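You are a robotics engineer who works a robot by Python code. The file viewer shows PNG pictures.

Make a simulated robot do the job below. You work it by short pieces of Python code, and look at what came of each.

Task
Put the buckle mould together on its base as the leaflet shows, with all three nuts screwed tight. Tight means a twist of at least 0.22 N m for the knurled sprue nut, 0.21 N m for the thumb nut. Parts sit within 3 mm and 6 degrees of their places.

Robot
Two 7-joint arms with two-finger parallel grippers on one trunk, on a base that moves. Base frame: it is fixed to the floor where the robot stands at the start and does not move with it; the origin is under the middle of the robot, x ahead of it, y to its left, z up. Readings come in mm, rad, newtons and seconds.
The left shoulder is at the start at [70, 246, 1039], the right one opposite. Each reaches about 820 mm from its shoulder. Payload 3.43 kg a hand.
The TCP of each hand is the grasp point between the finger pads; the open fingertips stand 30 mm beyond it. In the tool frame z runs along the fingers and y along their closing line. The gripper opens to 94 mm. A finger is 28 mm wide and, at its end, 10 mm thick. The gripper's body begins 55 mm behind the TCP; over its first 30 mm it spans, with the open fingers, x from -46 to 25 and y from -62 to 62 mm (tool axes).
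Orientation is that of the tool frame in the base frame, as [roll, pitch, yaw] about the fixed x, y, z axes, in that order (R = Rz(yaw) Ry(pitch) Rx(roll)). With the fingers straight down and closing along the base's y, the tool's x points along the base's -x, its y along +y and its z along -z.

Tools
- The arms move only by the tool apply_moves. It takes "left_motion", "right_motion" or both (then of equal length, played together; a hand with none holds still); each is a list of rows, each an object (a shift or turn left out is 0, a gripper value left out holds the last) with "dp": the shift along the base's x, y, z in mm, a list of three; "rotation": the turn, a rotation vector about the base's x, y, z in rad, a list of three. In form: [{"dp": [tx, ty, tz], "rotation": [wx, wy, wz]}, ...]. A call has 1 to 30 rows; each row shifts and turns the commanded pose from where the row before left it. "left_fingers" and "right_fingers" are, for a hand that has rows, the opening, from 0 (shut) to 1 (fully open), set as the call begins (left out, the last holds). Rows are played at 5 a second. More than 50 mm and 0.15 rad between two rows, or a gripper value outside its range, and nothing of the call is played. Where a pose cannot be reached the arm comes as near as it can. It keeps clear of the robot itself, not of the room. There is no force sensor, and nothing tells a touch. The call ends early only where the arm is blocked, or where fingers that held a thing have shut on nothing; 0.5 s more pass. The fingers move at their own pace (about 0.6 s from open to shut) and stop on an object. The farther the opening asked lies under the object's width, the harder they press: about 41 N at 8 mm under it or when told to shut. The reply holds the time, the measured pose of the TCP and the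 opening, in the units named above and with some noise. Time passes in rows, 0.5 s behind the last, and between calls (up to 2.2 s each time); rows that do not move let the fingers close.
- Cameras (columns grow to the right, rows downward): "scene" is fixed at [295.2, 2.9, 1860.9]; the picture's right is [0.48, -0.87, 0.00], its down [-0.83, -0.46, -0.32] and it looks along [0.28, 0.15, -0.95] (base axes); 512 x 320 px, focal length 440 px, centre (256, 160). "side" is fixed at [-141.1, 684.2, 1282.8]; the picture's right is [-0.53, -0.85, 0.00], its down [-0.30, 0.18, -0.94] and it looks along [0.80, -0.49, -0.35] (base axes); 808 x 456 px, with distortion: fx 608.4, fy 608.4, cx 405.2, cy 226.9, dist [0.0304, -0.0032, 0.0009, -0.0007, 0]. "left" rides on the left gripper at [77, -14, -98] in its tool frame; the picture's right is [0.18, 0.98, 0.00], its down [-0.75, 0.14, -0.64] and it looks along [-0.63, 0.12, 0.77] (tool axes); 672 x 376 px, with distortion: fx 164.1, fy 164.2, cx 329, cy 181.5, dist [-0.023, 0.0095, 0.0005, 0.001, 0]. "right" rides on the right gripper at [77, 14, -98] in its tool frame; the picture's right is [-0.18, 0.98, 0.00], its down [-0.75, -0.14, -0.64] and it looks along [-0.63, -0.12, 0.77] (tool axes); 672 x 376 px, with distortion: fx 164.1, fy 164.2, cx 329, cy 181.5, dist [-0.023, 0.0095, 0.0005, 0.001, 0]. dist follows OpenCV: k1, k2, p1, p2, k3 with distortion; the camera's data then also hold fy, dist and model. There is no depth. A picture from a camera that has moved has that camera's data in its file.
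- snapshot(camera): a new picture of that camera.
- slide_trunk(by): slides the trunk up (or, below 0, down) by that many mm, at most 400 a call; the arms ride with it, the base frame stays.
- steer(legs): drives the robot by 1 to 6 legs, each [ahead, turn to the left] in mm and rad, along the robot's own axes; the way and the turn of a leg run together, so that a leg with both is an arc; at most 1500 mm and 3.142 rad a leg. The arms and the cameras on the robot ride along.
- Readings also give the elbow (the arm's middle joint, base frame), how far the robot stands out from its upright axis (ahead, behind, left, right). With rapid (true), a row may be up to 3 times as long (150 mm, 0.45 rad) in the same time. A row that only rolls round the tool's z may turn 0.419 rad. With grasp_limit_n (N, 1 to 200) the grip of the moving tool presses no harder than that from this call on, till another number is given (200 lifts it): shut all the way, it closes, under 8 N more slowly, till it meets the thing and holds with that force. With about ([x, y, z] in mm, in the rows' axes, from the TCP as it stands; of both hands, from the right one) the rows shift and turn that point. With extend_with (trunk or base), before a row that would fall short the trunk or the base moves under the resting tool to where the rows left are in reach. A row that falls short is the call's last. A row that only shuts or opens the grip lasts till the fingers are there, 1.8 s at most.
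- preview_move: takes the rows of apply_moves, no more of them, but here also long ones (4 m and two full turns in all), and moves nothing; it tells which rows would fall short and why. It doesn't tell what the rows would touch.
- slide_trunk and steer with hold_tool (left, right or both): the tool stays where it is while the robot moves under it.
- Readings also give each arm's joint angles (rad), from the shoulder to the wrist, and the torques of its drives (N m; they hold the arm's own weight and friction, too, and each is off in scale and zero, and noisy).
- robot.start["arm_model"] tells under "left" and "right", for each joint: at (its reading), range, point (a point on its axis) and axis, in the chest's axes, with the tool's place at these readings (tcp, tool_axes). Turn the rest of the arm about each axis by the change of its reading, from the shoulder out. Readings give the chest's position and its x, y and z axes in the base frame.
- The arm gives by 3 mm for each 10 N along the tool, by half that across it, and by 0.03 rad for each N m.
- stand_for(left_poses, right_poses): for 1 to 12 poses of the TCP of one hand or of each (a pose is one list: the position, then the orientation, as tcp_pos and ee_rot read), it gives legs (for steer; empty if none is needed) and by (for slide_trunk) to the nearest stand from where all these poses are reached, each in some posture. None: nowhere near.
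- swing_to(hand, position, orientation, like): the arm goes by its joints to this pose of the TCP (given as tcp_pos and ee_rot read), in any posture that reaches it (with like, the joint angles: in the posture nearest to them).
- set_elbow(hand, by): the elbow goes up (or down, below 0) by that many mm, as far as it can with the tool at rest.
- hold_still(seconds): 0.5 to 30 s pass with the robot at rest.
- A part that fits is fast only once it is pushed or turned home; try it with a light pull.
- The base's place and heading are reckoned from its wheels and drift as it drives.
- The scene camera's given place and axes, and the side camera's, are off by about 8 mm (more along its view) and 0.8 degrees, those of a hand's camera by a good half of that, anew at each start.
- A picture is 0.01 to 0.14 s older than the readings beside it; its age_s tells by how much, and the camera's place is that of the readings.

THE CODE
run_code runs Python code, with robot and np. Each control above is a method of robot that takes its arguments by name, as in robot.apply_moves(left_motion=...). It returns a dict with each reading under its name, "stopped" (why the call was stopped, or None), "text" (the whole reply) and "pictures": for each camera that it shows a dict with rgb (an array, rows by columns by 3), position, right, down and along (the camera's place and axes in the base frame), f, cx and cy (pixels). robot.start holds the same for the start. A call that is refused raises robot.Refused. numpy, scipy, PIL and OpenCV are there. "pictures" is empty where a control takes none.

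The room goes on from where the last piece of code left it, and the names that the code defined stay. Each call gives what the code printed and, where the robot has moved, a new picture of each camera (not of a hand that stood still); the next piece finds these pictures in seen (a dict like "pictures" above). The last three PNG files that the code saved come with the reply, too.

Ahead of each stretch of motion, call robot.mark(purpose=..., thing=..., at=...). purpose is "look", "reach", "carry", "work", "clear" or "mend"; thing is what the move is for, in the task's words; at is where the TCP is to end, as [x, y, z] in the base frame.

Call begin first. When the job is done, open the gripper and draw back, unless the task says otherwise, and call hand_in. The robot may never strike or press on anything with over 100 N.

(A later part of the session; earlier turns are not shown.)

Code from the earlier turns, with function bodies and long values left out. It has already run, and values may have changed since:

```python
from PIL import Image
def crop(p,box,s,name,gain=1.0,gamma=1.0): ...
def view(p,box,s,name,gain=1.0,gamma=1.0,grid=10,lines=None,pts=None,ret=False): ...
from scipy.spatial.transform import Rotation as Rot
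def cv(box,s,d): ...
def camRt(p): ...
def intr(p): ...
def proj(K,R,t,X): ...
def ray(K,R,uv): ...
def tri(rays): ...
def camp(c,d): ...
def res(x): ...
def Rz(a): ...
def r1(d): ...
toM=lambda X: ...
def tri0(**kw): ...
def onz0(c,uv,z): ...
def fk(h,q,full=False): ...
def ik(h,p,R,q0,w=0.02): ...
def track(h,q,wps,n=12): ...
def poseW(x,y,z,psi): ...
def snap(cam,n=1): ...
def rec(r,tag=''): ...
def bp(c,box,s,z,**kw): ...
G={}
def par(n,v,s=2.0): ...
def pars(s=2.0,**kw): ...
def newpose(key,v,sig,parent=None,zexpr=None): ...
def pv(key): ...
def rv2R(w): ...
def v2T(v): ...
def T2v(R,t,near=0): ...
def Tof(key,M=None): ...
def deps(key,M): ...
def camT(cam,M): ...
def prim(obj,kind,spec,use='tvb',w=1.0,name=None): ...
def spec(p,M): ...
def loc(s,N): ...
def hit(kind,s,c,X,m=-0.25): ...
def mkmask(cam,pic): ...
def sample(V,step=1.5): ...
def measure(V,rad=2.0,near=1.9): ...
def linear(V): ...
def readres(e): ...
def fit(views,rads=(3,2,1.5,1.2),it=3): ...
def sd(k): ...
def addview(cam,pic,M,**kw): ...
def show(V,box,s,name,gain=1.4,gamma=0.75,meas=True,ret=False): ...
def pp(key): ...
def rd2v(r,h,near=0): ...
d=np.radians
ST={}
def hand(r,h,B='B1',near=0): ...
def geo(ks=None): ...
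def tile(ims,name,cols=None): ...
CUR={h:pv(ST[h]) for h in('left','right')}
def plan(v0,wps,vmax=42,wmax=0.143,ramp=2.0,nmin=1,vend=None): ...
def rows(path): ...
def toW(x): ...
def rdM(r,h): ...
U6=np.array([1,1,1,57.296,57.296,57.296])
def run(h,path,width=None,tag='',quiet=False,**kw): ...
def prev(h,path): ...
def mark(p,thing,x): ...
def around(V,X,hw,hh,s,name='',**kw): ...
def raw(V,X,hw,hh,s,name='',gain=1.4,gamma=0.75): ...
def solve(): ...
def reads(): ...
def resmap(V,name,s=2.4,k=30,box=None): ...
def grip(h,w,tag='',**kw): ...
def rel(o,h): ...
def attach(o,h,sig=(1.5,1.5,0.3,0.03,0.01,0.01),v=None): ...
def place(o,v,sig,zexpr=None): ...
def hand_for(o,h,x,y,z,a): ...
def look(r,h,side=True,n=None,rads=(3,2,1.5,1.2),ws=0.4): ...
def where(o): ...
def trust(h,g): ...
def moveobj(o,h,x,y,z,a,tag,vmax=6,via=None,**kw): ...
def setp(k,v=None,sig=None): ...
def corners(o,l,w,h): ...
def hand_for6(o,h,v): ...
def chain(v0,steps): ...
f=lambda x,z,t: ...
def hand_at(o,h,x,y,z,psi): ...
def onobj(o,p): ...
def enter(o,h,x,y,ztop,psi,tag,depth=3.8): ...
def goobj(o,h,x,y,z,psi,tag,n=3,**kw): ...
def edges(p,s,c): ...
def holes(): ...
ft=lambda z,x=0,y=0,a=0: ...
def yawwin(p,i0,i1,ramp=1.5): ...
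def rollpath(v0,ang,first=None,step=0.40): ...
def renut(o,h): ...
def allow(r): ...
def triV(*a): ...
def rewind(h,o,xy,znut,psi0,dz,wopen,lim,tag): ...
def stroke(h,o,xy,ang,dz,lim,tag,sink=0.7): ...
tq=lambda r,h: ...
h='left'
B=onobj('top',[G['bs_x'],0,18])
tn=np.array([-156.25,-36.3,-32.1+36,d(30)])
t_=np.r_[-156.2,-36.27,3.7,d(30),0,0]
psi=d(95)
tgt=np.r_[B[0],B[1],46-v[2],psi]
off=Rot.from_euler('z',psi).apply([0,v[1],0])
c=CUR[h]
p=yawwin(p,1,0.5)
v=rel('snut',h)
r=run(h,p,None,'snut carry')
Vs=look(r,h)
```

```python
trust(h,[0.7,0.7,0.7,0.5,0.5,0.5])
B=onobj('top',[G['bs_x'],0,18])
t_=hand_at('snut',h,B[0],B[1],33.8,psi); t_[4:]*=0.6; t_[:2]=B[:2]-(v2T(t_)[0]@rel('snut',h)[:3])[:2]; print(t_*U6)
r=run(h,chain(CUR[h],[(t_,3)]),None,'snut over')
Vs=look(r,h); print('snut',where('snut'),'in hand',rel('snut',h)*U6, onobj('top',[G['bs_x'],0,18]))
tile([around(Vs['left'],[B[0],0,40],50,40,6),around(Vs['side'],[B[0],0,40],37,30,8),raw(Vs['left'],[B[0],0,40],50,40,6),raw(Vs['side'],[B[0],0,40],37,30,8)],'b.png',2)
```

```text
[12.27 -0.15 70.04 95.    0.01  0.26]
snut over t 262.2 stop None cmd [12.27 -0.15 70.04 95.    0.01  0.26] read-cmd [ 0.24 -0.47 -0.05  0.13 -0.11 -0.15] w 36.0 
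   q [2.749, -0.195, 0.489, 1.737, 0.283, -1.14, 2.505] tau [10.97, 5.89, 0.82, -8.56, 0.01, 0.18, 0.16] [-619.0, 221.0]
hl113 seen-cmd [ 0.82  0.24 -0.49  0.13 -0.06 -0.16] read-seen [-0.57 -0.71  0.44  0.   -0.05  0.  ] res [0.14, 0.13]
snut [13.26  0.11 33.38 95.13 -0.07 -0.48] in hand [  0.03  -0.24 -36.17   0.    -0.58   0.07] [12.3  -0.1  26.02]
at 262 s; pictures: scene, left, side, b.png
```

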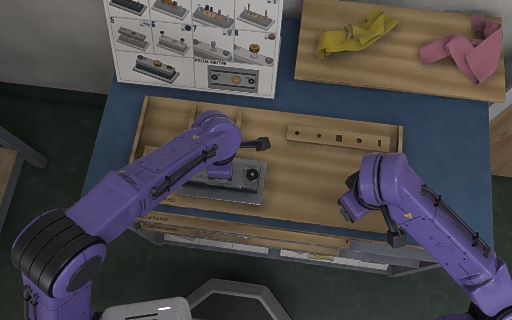

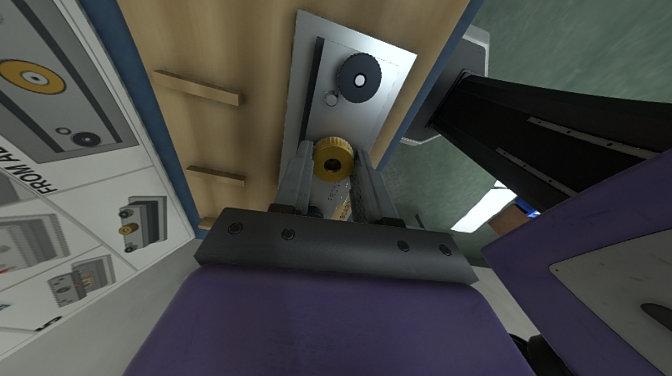

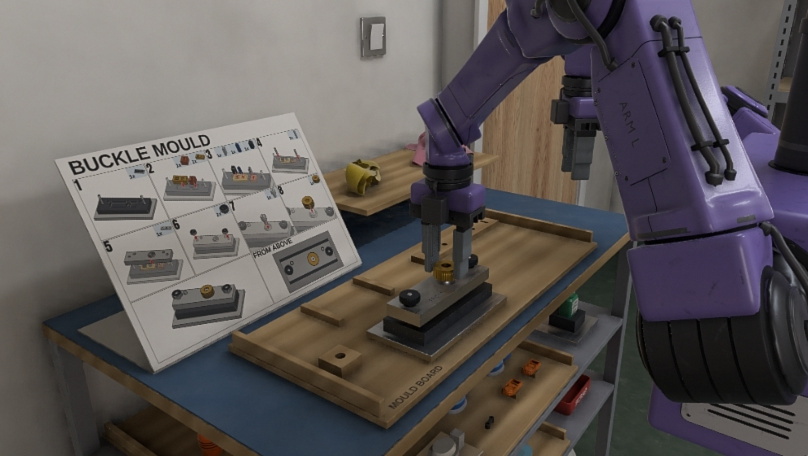

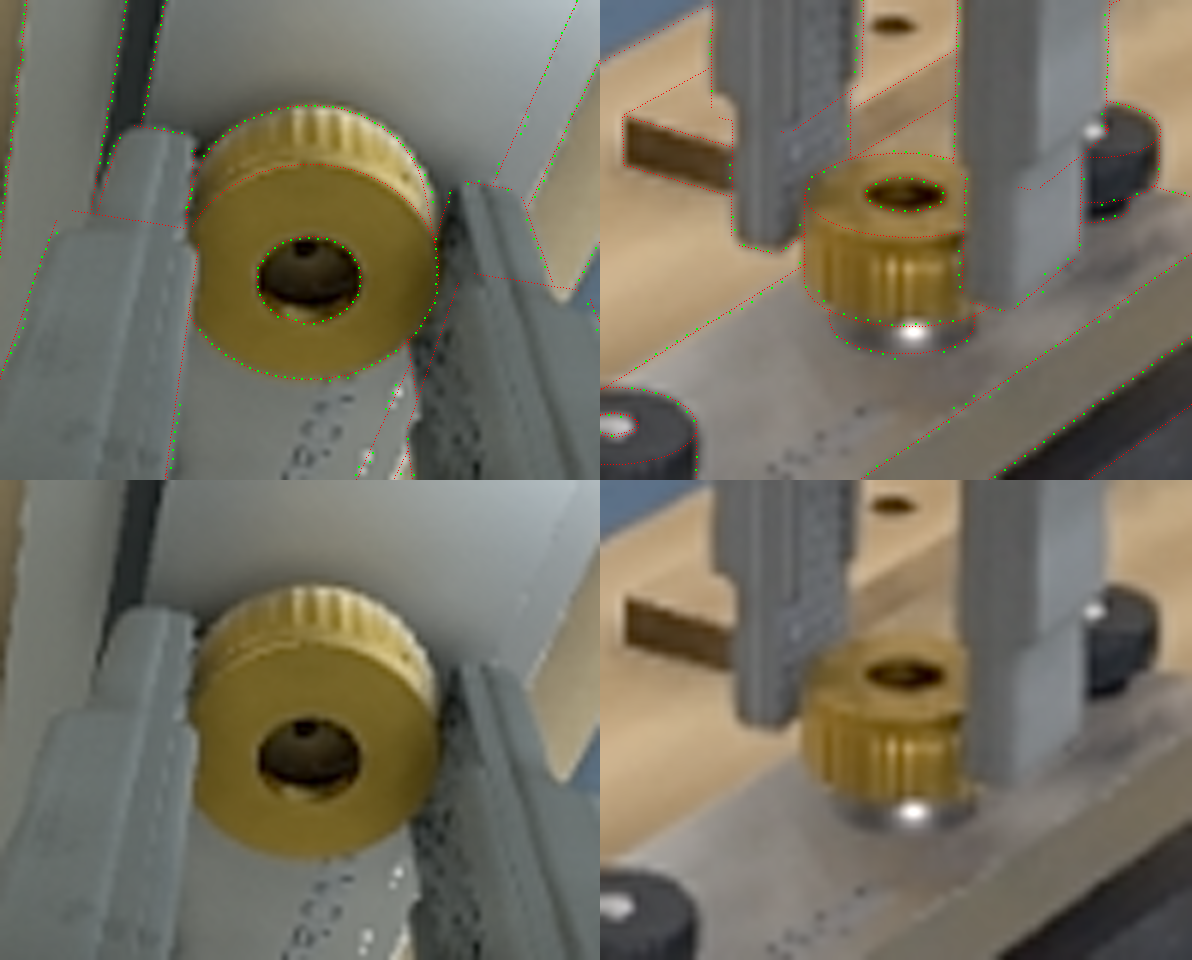

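```python
trust(h,[0.6,0.6,0.6,0.3,0.3,0.3])
def hat(z):
    t_=hand_at('snut',h,B[0],B[1],z,psi); t_[4:]*=0.6; t_[:2]=B[:2]-(v2T(t_)[0]@rel('snut',h)[:3])[:2]; return t_
r=run(h,chain(CUR[h],[(hat(33.0),1),(hat(28.8),3)]),None,'snut set')
v=pv(ST['snut']); attach('snut',h,(0.15,0.5,0.5,0,0.02,0.004),v)
Vs=look(r,h); print('snut',where('snut'),'in hand',rel('snut',h)*U6, onobj('top',[G['bs_x'],0,18]))
tile([around(Vs['left'],[B[0],0,40],50,40,6),around(Vs['side'],[B[0],0,40],37,30,8),raw(Vs['left'],[B[0],0,40],50,40,6),raw(Vs['side'],[B[0],0,40],37,30,8)],'b.png',2)
```

```text
snut set t 263.3 stop None cmd [12.28 -0.16 64.97 95.    0.01  0.35] read-cmd [ 1.14 -0.06  1.52  0.18  0.05  0.  ] w 36.0 
   q [2.744, -0.201, 0.485, 1.738, 0.281, -1.131, 2.503] tau [9.64, 4.99, 0.49, -7.91, -0.09, 0.55, 0.17] [-619.0, 221.0]
hl114 seen-cmd [ 0.4   0.04  2.02  0.12  0.04 -0.06] read-seen [ 0.73 -0.1  -0.5   0.06  0.01  0.06] res [0.14, 0.13]
snut [12.39 -0.04 30.72 95.13  0.03 -0.57] in hand [  0.05   0.11 -36.27   0.    -0.86   0.09] [12.31 -0.11 26.02]
at 263 s; pictures: scene, side, b.png
```

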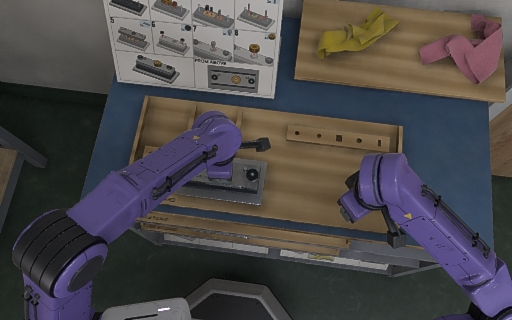

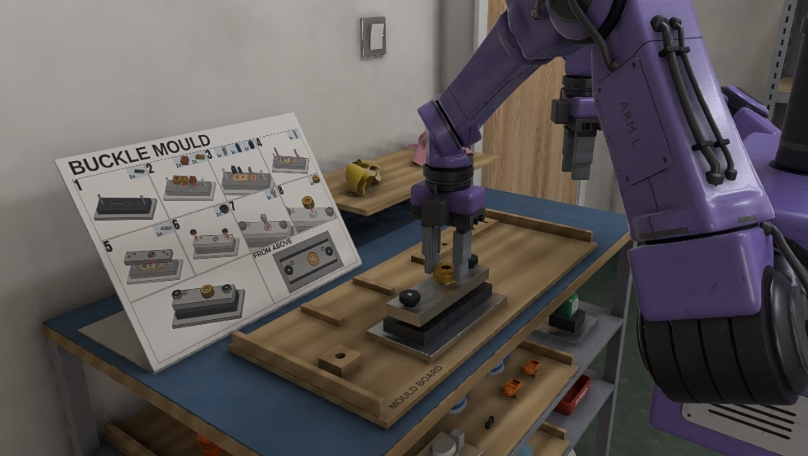

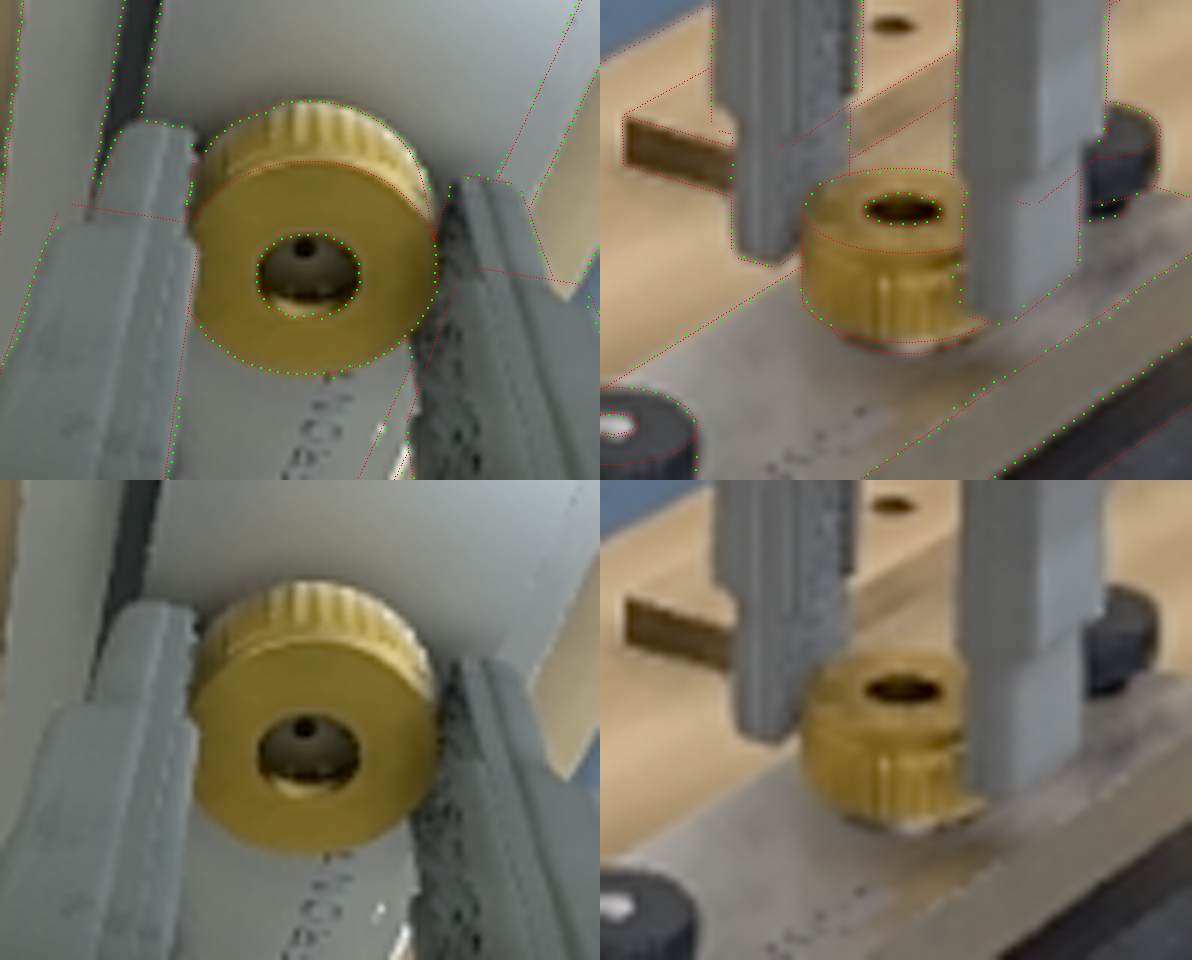

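```python
mark('work','knurled sprue nut',[B[0],B[1],62.3])
p=rollpath(CUR[h],-6.2,[B[0],B[1],CUR[h][2]-0.4,0,0,d(0.15)])
prev(h,p)
r=run(h,p,None,'snut turn'); TOT=6.2
v=pv(ST['snut']); attach('snut',h,(0.1,0.4,0.3,0,0.01,0.003),v)
Vs=look(r,h,side=False,rads=(2,1.5,1.2)); print('snut',where('snut'),'in hand',rel('snut',h)*U6,'tq',tq(r,h)); allow(r)
tile([around(Vs['left'],[B[0],0,40],50,40,6),raw(Vs['left'],[B[0],0,40],50,40,6)],'b.png',2)
```

```text
every row is in reach
snut turn t 267.3 stop None cmd [  12.3    -0.1    64.57 -260.23    0.      0.15] read-cmd [-0.38 -0.93  1.12  0.29  0.1   0.16] w 36.1 
   q [1.656, 0.431, 1.702, 1.745, -0.73, -2.14, -2.475] tau [13.78, -1.12, 9.68, -1.64, -0.07, 0.02, 0.12] [-619.0, 221.0]
hl115 seen-cmd [ 0.3  -0.09  1.08  0.37  0.23  0.13] read-seen [-0.67 -0.83  0.05 -0.08 -0.14  0.03] res [0.14]
snut [ 12.39  -0.03  29.42 100.13   0.29  -0.53] in hand [  0.02   0.03 -36.23   0.    -0.81   0.09] tq 0.04500000000000001
["left joints allow a turn about the tool's z of: [1.047, -6.283]"]
at 267 s; pictures: scene, left, side, b.png
```

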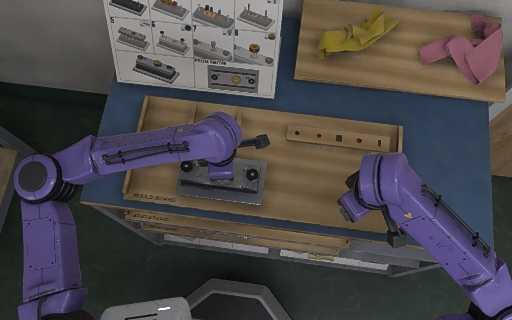

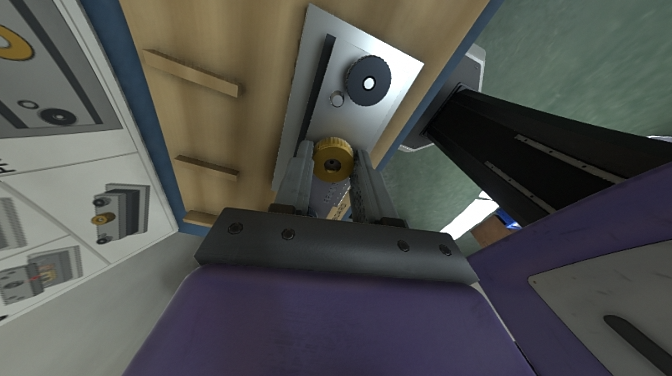

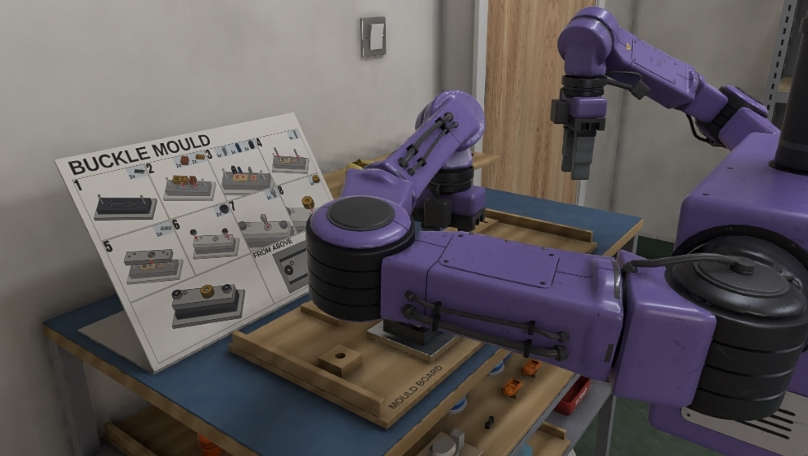

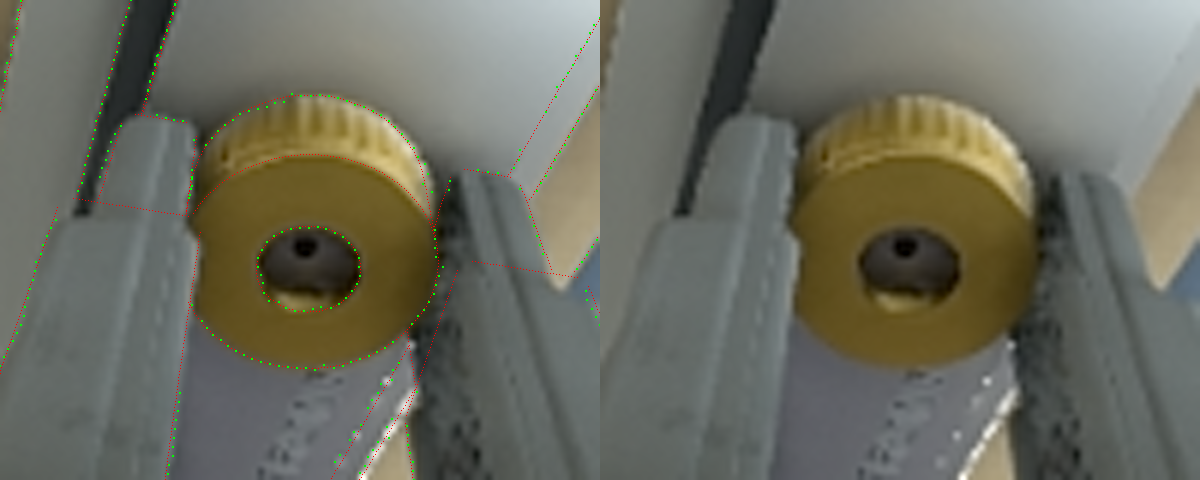

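```python
xy=B[:2]
trust(h,[0.3,0.3,0.3,0.3,0.3,0.3])
r,Vs=rewind(h,'snut',xy,29.35,d(100),35.8,46,30,'snut')
v=rel('snut',h); print(where('snut'))
im=[around(Vs['left'],[B[0],0,40],50,40,6),around(Vs['side'],[B[0],0,40],37,30,8)]
def stroke2(h,o,xy,ang,lim,tag,sink=0.9):
    global TOT
    v=rel(o,h)
    trust(h,[0.6,0.6,1,0.3,0.3,0.3])
    r=grip(h,0,tag+' grip',quiet=True,grasp_limit_n=lim); print('  width',r[h+'_width'])
    attach(o,h,(0.1,0.5,0.4,0,0.003,0.003),np.r_[0,v[1]*0.6,v[2],0,0,0])
    r=run(h,rollpath(CUR[h],-ang,[xy[0],xy[1],CUR[h][2]-sink,0,0,0]),None,tag+' turn'); TOT+=ang
    Vs=look(r,h,side=CUR[h][3]>d(-110),rads=(2,1.5,1.2)); print('  total',TOT,'nut',where(o)[:3],'in hand',rel(o,h)[:3],'tq',tq(r,h)); allow(r)
    return r,Vs
if abs(v[0])<1.3 and abs(v[1])<1.5:
    r,Vs=stroke2(h,'snut',xy,6.4,30,'snut'); im.append(around(Vs['left'],[B[0],0,40],50,40,6))
tile(im,'b.png',2)
```

```text
snut back t 272.3 stop None cmd [ 12.3   -0.1   65.15 100.     0.     0.  ] read-cmd [-0.01  1.08 -2.45 -0.12 -0.21  0.02] w 46.1 
   q [2.745, -0.218, 0.471, 1.738, 0.311, -1.121, 2.555] tau [11.62, 6.29, 0.45, -7.67, 0.08, 0.16, 0.22] [-619.0, 221.0]
hl116 seen-cmd [ 0.97  1.26 -1.19 -0.19 -0.1  -0.09] read-seen [-0.97 -0.17 -1.25  0.08 -0.11  0.11] res [0.13, 0.13]
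  nut [12.31 -0.12 29.3 ] in hand [ -1.02   1.21 -34.66]
[12.31 -0.12 29.3   0.   -0.   -0.01]
  width 36.0
snut turn t 277.6 stop None cmd [  12.3    -0.1    63.06 -266.75    0.      0.  ] read-cmd [ 1.21  0.61 -0.25 -0.24  0.26  0.07] w 36.0 
   q [1.627, 0.431, 1.726, 1.749, -0.74, -2.159, -2.585] tau [16.3, 1.6, 11.65, -2.82, -0.21, -0.5, 0.12] [-619.0, 221.0]
hl117 seen-cmd [ 0.92 -0.13 -0.37 -0.23  0.24  0.1 ] read-seen [ 0.28  0.74  0.12 -0.01  0.02 -0.03] res [0.13]
  total 12.600000000000001 nut [12.46 -0.11 27.96] in hand [  0.01   0.7  -34.73] tq 0.04500000000000001
["left joints allow a turn about the tool's z of: [0.873, -6.283]"]
at 278 s; pictures: scene, left, side, b.png
```

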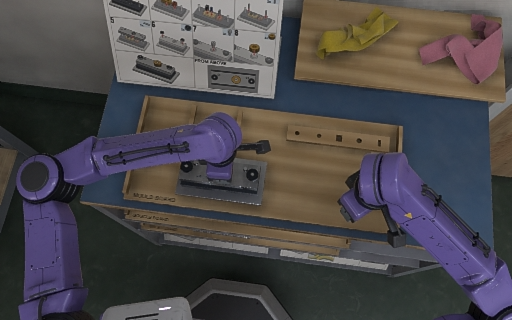

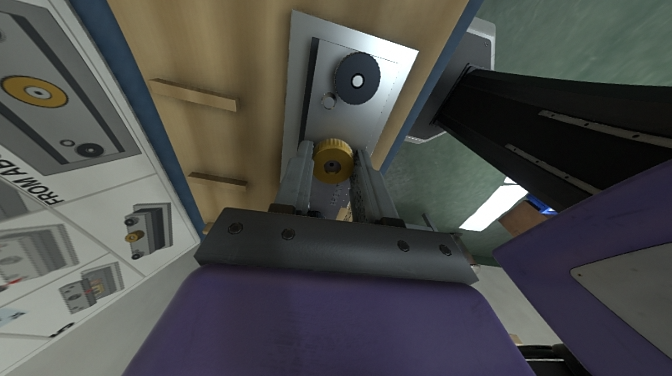

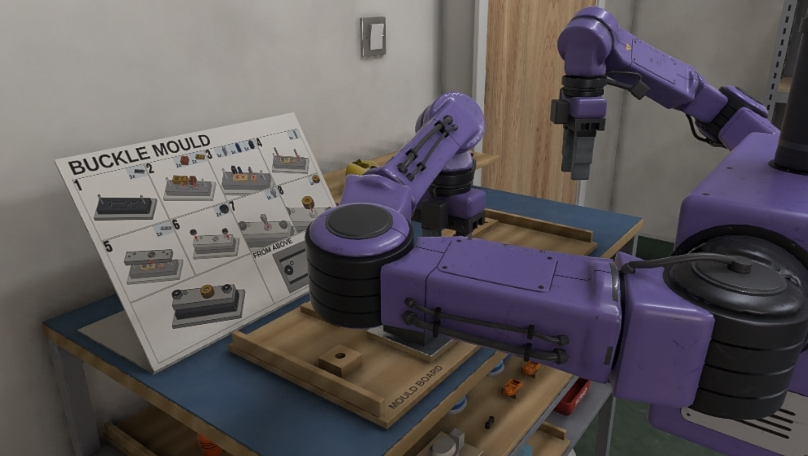

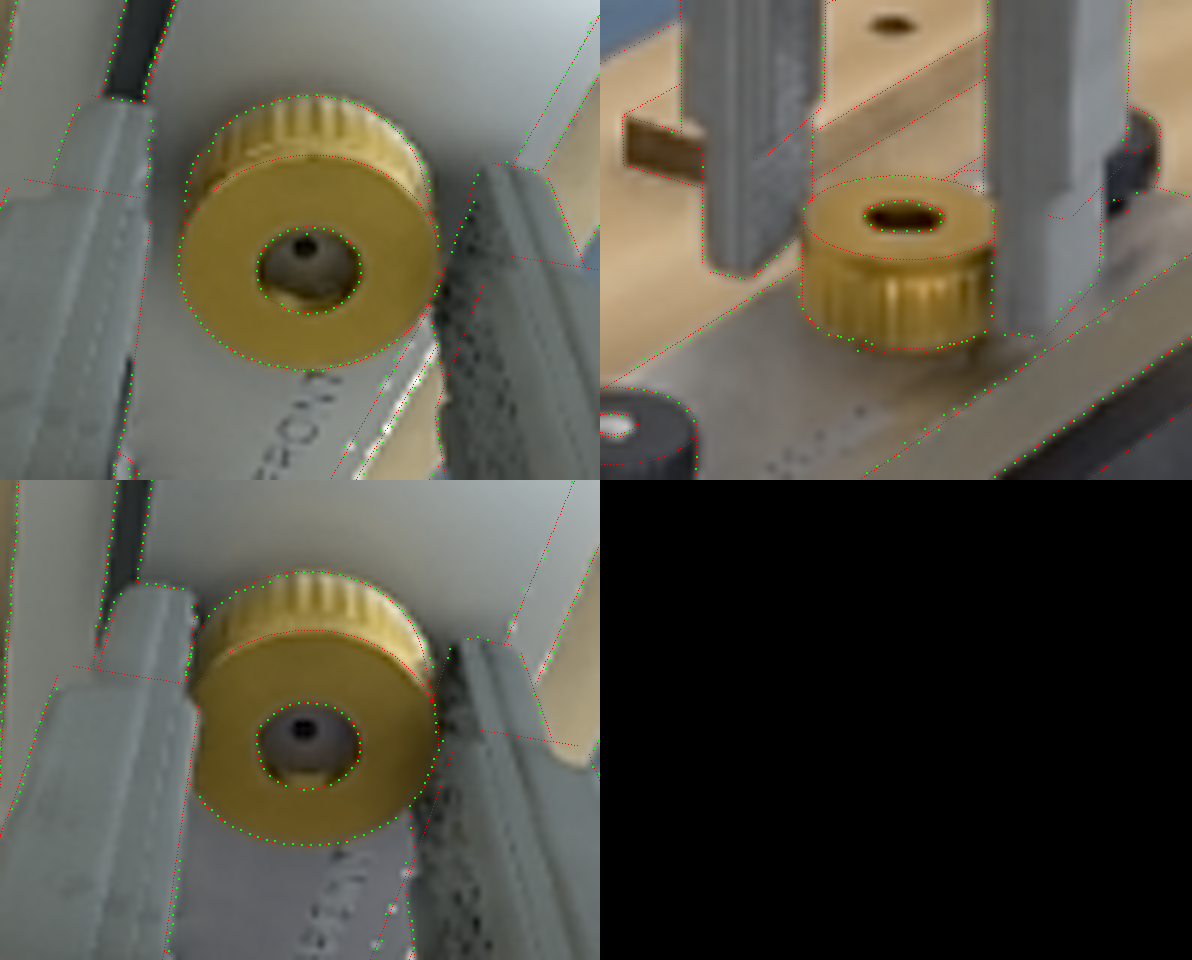

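```python
trust(h,[0.3,0.3,0.3,0.3,0.3,0.3])
r,Vs=rewind(h,'snut',xy,27.9,d(102),36.3,46,30,'snut')
v=rel('snut',h); print(where('snut'))
im=[around(Vs['left'],[B[0],0,40],50,40,6),around(Vs['side'],[B[0],0,40],37,30,8)]
if abs(v[0])<1.3 and abs(v[1])<1.5:
    r,Vs=stroke2(h,'snut',xy,6.4,34,'snut'); im.append(around(Vs['left'],[B[0],0,40],50,40,6))
tile(im,'b.png',2)
```

```text
snut back t 282.2 stop None cmd [ 12.3  -0.1  64.2 102.    0.    0. ] read-cmd [-1.07 -0.01  1.3   0.06 -0.11  0.09] w 46.2 
   q [2.754, -0.216, 0.469, 1.745, 0.312, -1.121, 2.592] tau [11.61, 5.79, 0.36, -7.59, 0.07, 0.19, 0.21] [-619.0, 221.0]
hl118 seen-cmd [-0.47  0.03  0.77 -0.06 -0.04  0.06] read-seen [-0.6  -0.04  0.53  0.12 -0.07  0.03] res [0.13, 0.13]
  nut [12.32 -0.12 27.84] in hand [ -0.13  -0.51 -37.13]
[12.32 -0.12 27.84  0.   -0.    0.  ]
  width 36.3
snut turn t 287.0 stop None cmd [  12.3    -0.1    64.07 -264.71    0.      0.  ] read-cmd [-0.75 -0.02 -0.67  0.75  0.07  0.18] w 36.6 
   q [1.625, 0.431, 1.733, 1.745, -0.73, -2.175, -2.524] tau [14.11, -0.98, 9.95, -1.48, -0.05, -0.02, -0.09] [-619.0, 221.0]
hl119 seen-cmd [-0.39 -0.17  0.29  0.74  0.16  0.16] read-seen [-0.35  0.15 -0.97  0.01 -0.09  0.02] res [0.12]
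  total 19.0 nut [12.53 -0.03 26.73] in hand [  0.06  -0.74 -37.63] tq 0.255
["left joints allow a turn about the tool's z of: [0.873, -6.283]"]
at 287 s; pictures: scene, left, side, b.png
```

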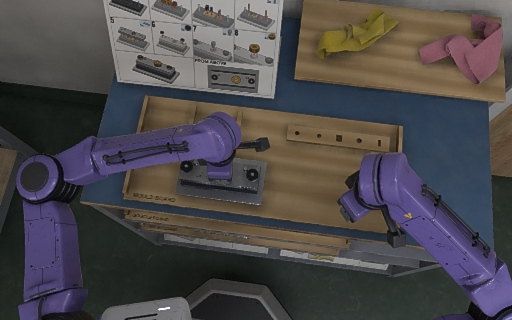

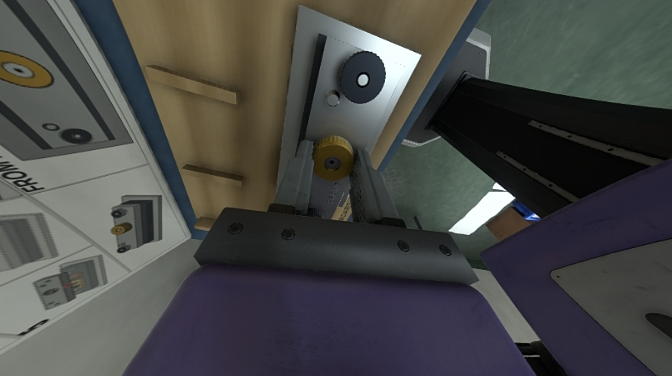

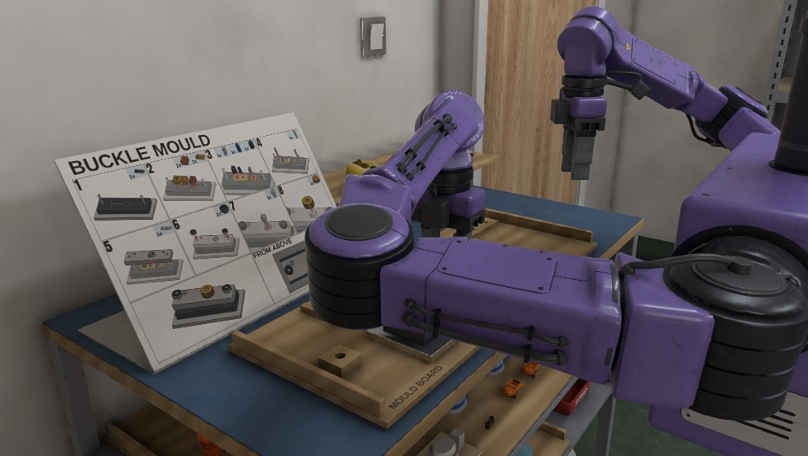

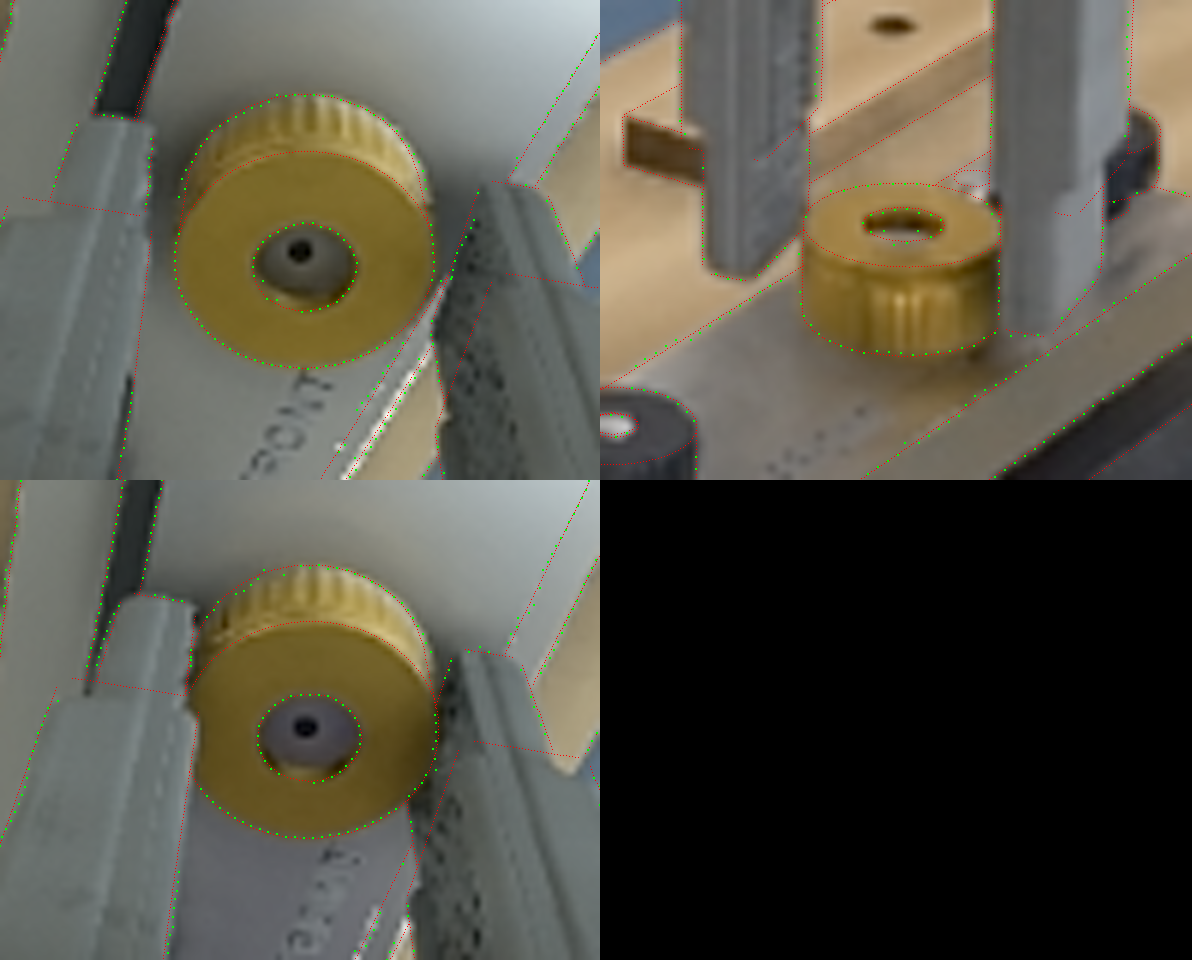

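```python
p=chain(CUR[h],[(CUR[h]+[0,0,0,-0.05,0,0],1),(CUR[h]+[0,0,0,-0.65,0,0],2)])
prev(h,p)
r=run(h,p,0,'snut tighten',grasp_limit_n=200); TOT+=0.65
Vs=look(r,h,side=False,rads=(2,1.5,1.2)); print('  total',TOT,'nut',where('snut')[:3],'in hand',rel('snut',h)[:3],'tq',tq(r,h)); allow(r)
tile([around(Vs['left'],[B[0],0,40],50,40,6)],'b.png',2)
```

```text
every row is in reach
snut tighten t 288.3 stop None cmd [  12.3    -0.1    64.07 -301.95    0.      0.  ] read-cmd [ 0.85  0.21  0.52  0.7  -0.32  0.2 ] w 36.5 
   q [1.449, 0.382, 1.925, 1.737, -0.693, -2.436, -2.998] tau [14.88, -0.97, 9.56, -0.96, -0.47, -0.44, -0.13] [-619.0, 221.0]
hl120 seen-cmd [ 0.43 -0.16  0.63  0.65 -0.24  0.14] read-seen [ 0.42  0.37 -0.11  0.04 -0.08  0.06] res [0.13]
  total 19.65 nut [13.11 -0.62 26.98] in hand [  0.07  -0.51 -37.71] tq 0.29500000000000004
["left joints allow a turn about the tool's z of: [0.175, -6.283]"]
at 288 s; pictures: scene, left, side, b.png
```

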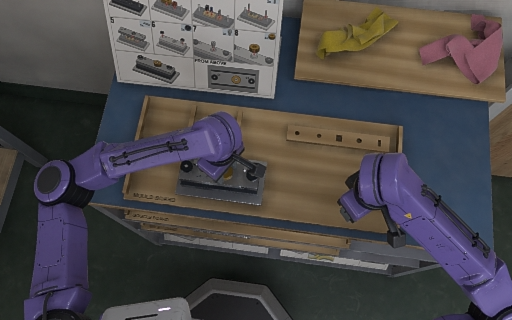

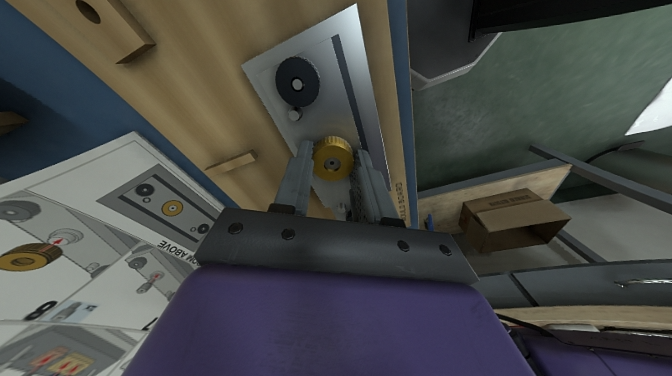

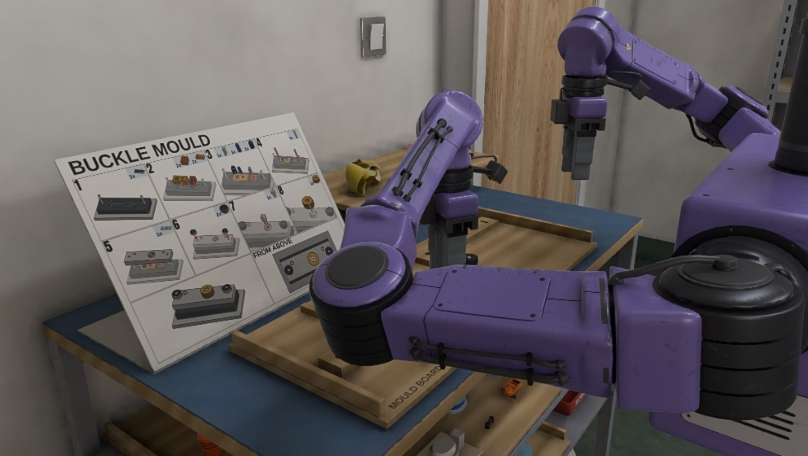

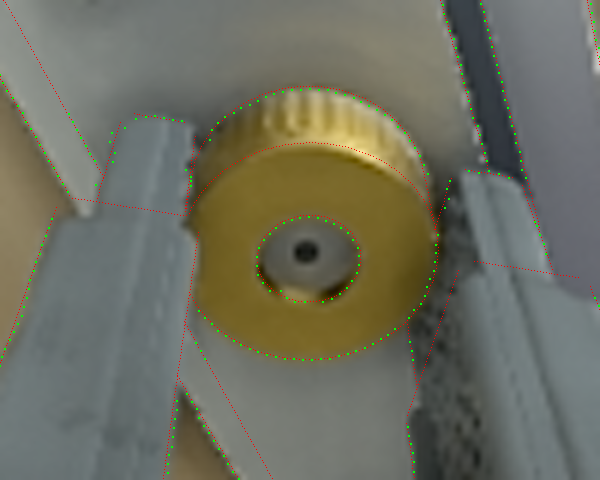

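```python
trust(h,[0.3,0.3,0.3,0.0,0.3,0.3])
r=grip(h,46,'snut open',quiet=True)
place('snut',[xy[0],xy[1],26.5,0,0,0],[0.15,0.15,0.5,0,0.003,0.003])
r=run(h,rollpath(CUR[h],1.73,[xy[0],xy[1],26.4+36.0,0,0,0]),None,'snut back')
Vs=look(r,h,side=False,rads=(2,1.5,1.2)); v=rel('snut',h); print('  nut',where('snut')[:3],'in hand',v[:3],'tq',tq(r,h))
im=[around(Vs['left'],[B[0],0,40],50,40,6)]
if abs(v[0])<1.4 and abs(v[1])<1.8:
    r,Vs=stroke2(h,'snut',xy,1.33,200,'snut',sink=0.3); im.append(around(Vs['left'],[B[0],0,40],50,40,6))
tile(im,'b.png',2)
```

```text
snut back t 290.6 stop None cmd [  12.3    -0.1    62.4  -202.83    0.      0.  ] read-cmd [ 2.2   0.11 -0.01  0.12 -0.2   0.12] w 46.2 
   q [1.775, 0.436, 1.567, 1.742, -0.717, -1.988, -1.576] tau [14.99, -0.65, 9.12, -2.55, 0.03, 0.16, 0.19] [-619.0, 221.0]
hl121 seen-cmd [ 1.39  0.09  0.26  0.12 -0.1   0.17] read-seen [ 0.81  0.02 -0.27  0.01 -0.1  -0.05] res [0.12]
  nut [12.32 -0.05 26.31] in hand [  1.17   0.46 -36.35] tq -0.024999999999999994
  width 36.0
snut turn t 292.6 stop None cmd [  12.3    -0.1    62.36 -279.      0.      0.  ] read-cmd [ 0.08  0.19  2.03  0.78 -0.09  0.01] w 36.2 
   q [1.522, 0.41, 1.841, 1.745, -0.726, -2.306, -2.686] tau [13.19, -1.45, 8.68, -0.1, -0.12, -0.23, -0.22] [-619.0, 221.0]
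hl122 seen-cmd [ 0.13 -0.16  1.01  0.95 -0.02  0.03] read-seen [-0.05  0.35  1.01 -0.17 -0.07 -0.02] res [0.18]
  total 20.979999999999997 nut [12.54 -0.24 26.71] in hand [  0.05  -0.13 -36.65] tq 0.385
["left joints allow a turn about the tool's z of: [0.698, -6.283]"]
at 293 s; pictures: scene, left, side, b.png
```

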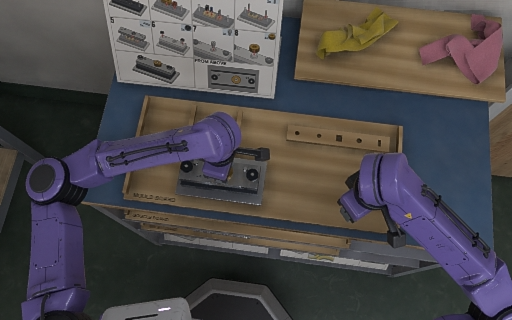

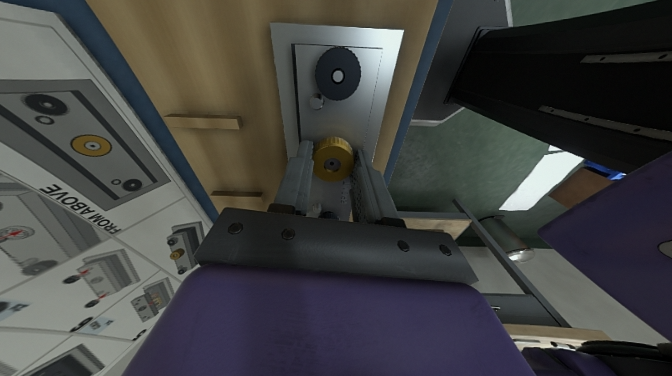

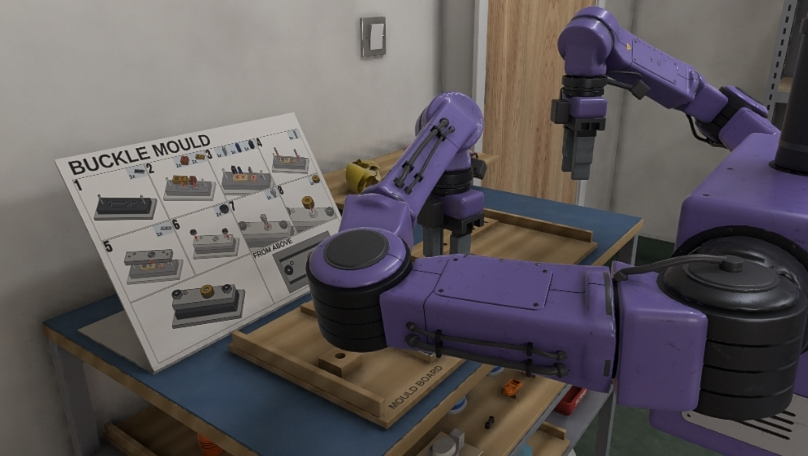

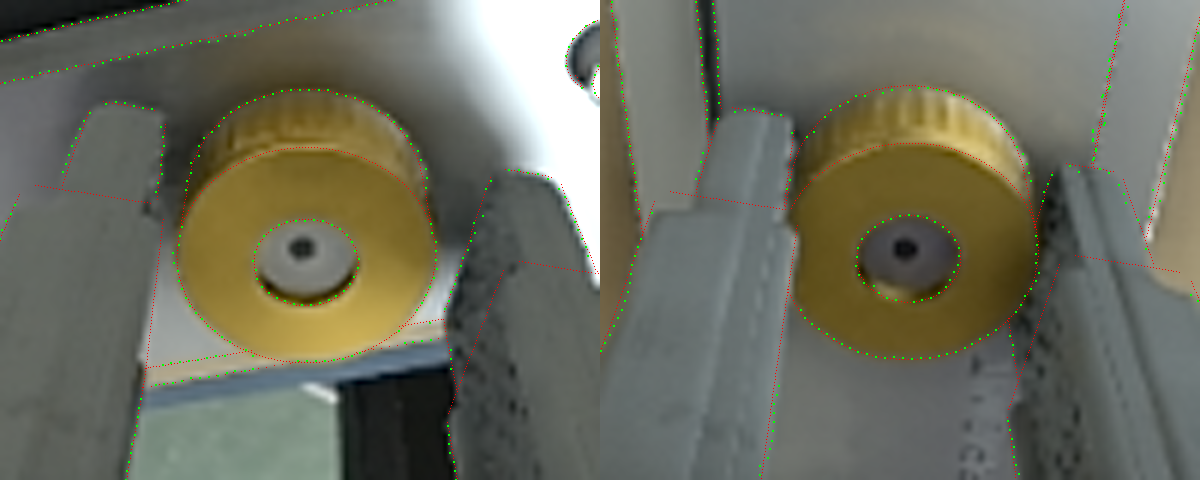

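```python
c=CUR[h]; te=np.array([-90,-20,215,d(-200)])
p=plan(c,[[c[0],c[1],130],[c[0]-15,c[1]-3,200],te],vmax=30)
p=yawwin(p,0.3,0); print(p[:,:4]*U6[:4])
t=robot.preview_move(left_motion=rows(p))['text']; print(t)
if 'every row' in t:
    mark('clear','knurled sprue nut',te[:3])
    r=grip(h,50,'snut open',quiet=True); print(r['left_width'])
    place('snut',[xy[0],xy[1],26.2,0,0,0],[0.4,0.4,0.8,0,0.01,0.01])
    r=run(h,p,None,'left clear')
    for o,x in(('nutL',-77),('nutR',77)): place(o,[x,0,25.7,0,0,0],[0.3,0.3,0.8,0,0.005,0.005])
    Vs=look(r,h)
    for o in('top','nutL','nutR','snut','dw1','dw2'): print(o,where(o))
    sd_=snap('side',8); sc_=snap('scene',8)
    tile([view(sd_,(355,235,520,370),4,'',1.3,0.75,grid=0,ret=True),view(sc_,(165,130,275,220),6,'',1.3,0.75,grid=0,ret=True),around(Vs['side'],[0,0,10],82,67,4),around(Vs['left'],[0,0,20],82,67,4)],'b.png',2)
```

```text
[[  12.3    -0.1    62.36 -279.  ]
 [  12.27   -0.11   67.49 -277.74]
 [  11.78   -0.2    82.88 -271.64]
 [   9.97   -0.56  103.32 -263.9 ]
 [   6.43   -1.26  123.52 -256.15]
 [   0.65   -2.39  143.17 -248.41]
 [  -7.92   -4.07  161.72 -240.66]
 [ -19.64   -6.35  178.38 -232.92]
 [ -34.42   -9.22  192.29 -225.17]
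 [ -51.61  -12.56  202.94 -217.43]
 [ -70.38  -16.2   210.36 -209.68]
 [ -85.04  -19.04  214.07 -202.58]
 [ -90.    -20.    215.   -200.  ]]
every row is in reach
50.6
left clear t 296.0 stop None cmd [ -90.  -20.  215. -200.    0.    0.] read-cmd [-2.41  0.68  0.27  0.1   0.06  0.  ] w 50.6 
   q [2.215, 0.696, 1.475, 1.758, -0.218, -2.243, -1.59] tau [12.62, -1.27, 7.8, -4.86, 0.06, 0.03, 0.22] [-619.0, 221.0]
hl123 seen-cmd [-2.07  0.4   0.32  0.07 -0.01  0.15] read-seen [-0.34  0.28 -0.05  0.03  0.07 -0.15] res [0.1, 0.1]
top [-0.61 -0.02  7.99 -0.12  0.17 -0.03]
nutL [-77.01   0.11  25.72   0.    -0.03  -0.01]
nutR [77.02 -0.13 25.97  0.    0.05  0.01]
snut [12.24 -0.07 26.17  0.    0.06 -0.07]
dw1 [ 59.01  13.68 -10.     0.    -0.14  -0.47]
dw2 [-59.17  14.01 -10.04   0.     0.2   -0.1 ]
at 296 s; pictures: scene, left, side, b.png
```

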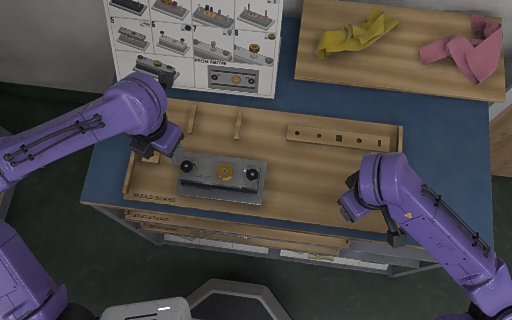

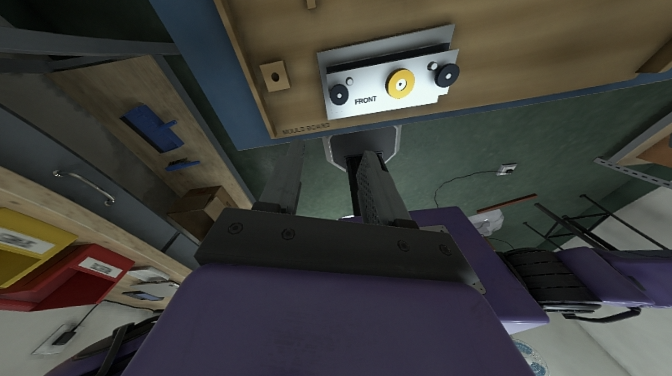

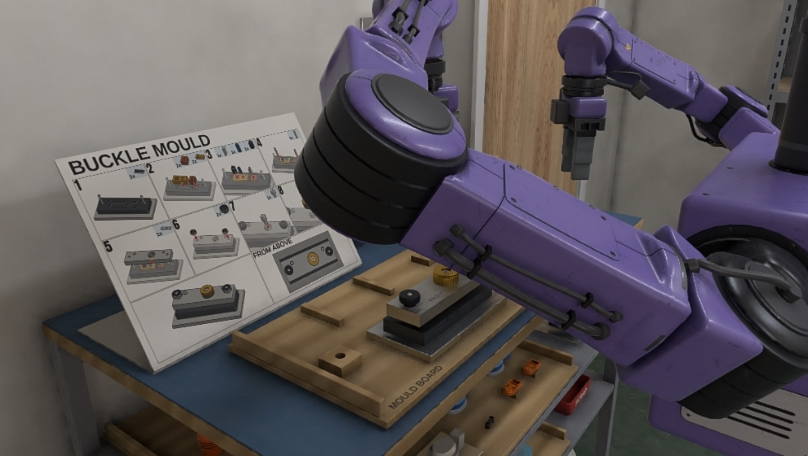

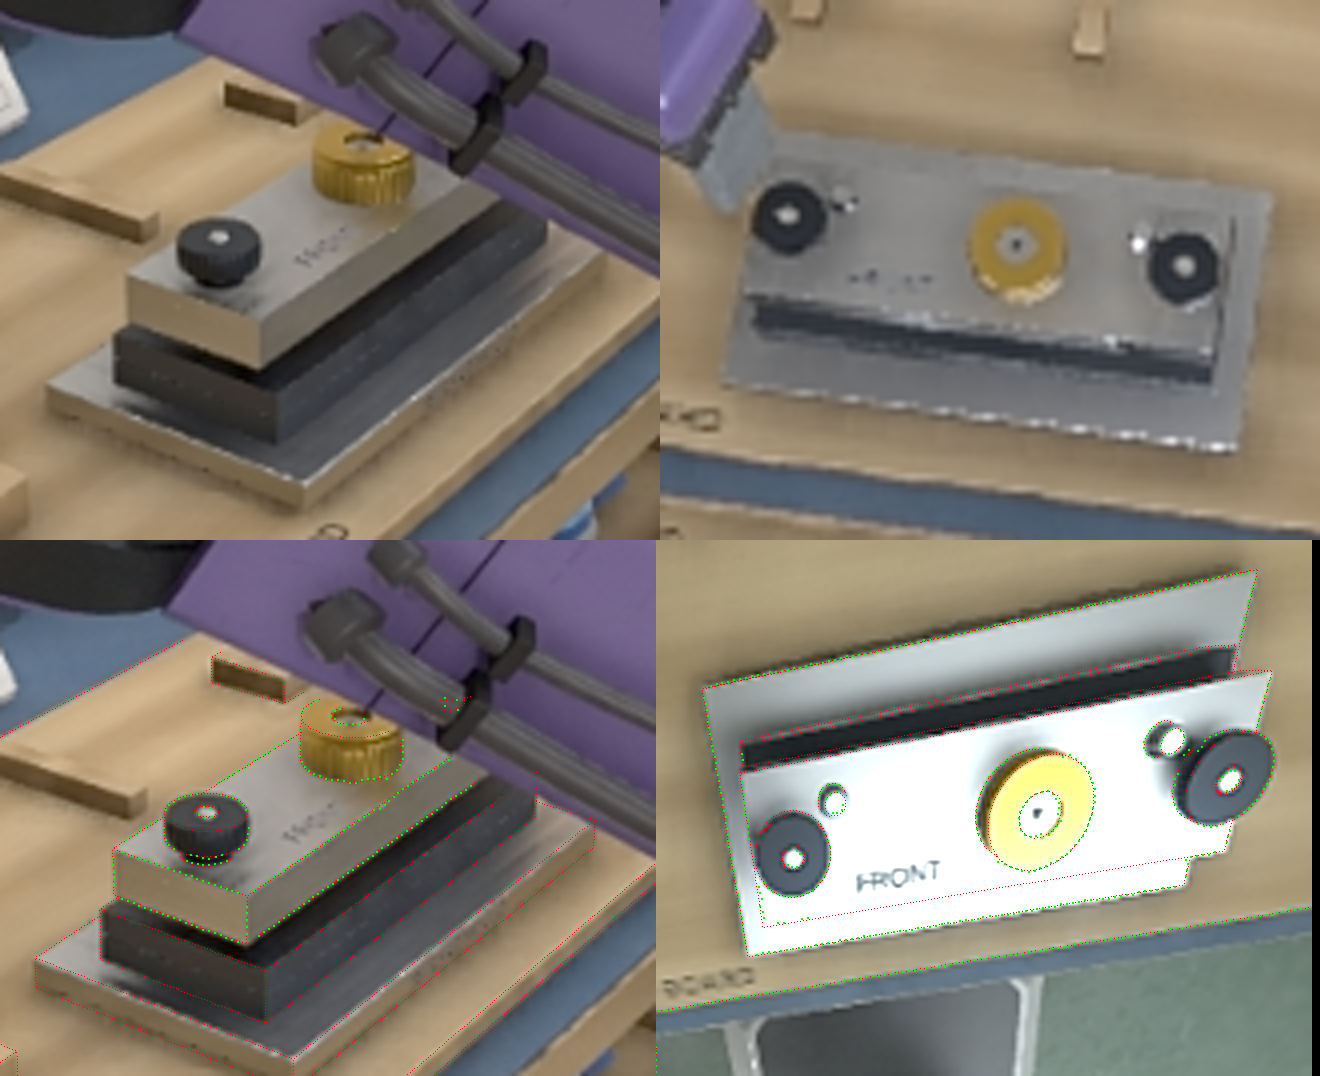

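```python
s0=robot.start['pictures']
tile([Image.fromarray(s0['scene']['rgb']).resize((768,480)),Image.fromarray(sc_['rgb']).resize((768,480)),Image.fromarray(s0['side']['rgb']).resize((768,433)),Image.fromarray(sd_['rgb']).resize((768,433))],'a.png',2)
tile([view(sd_,(160,270,260,340),7,'',1.2,0.8,grid=0,ret=True),view(sd_,(260,225,360,295),7,'',1.2,0.8,grid=0,ret=True)],'b.png')
```

```text
at 296 s; pictures: a.png, b.png
```

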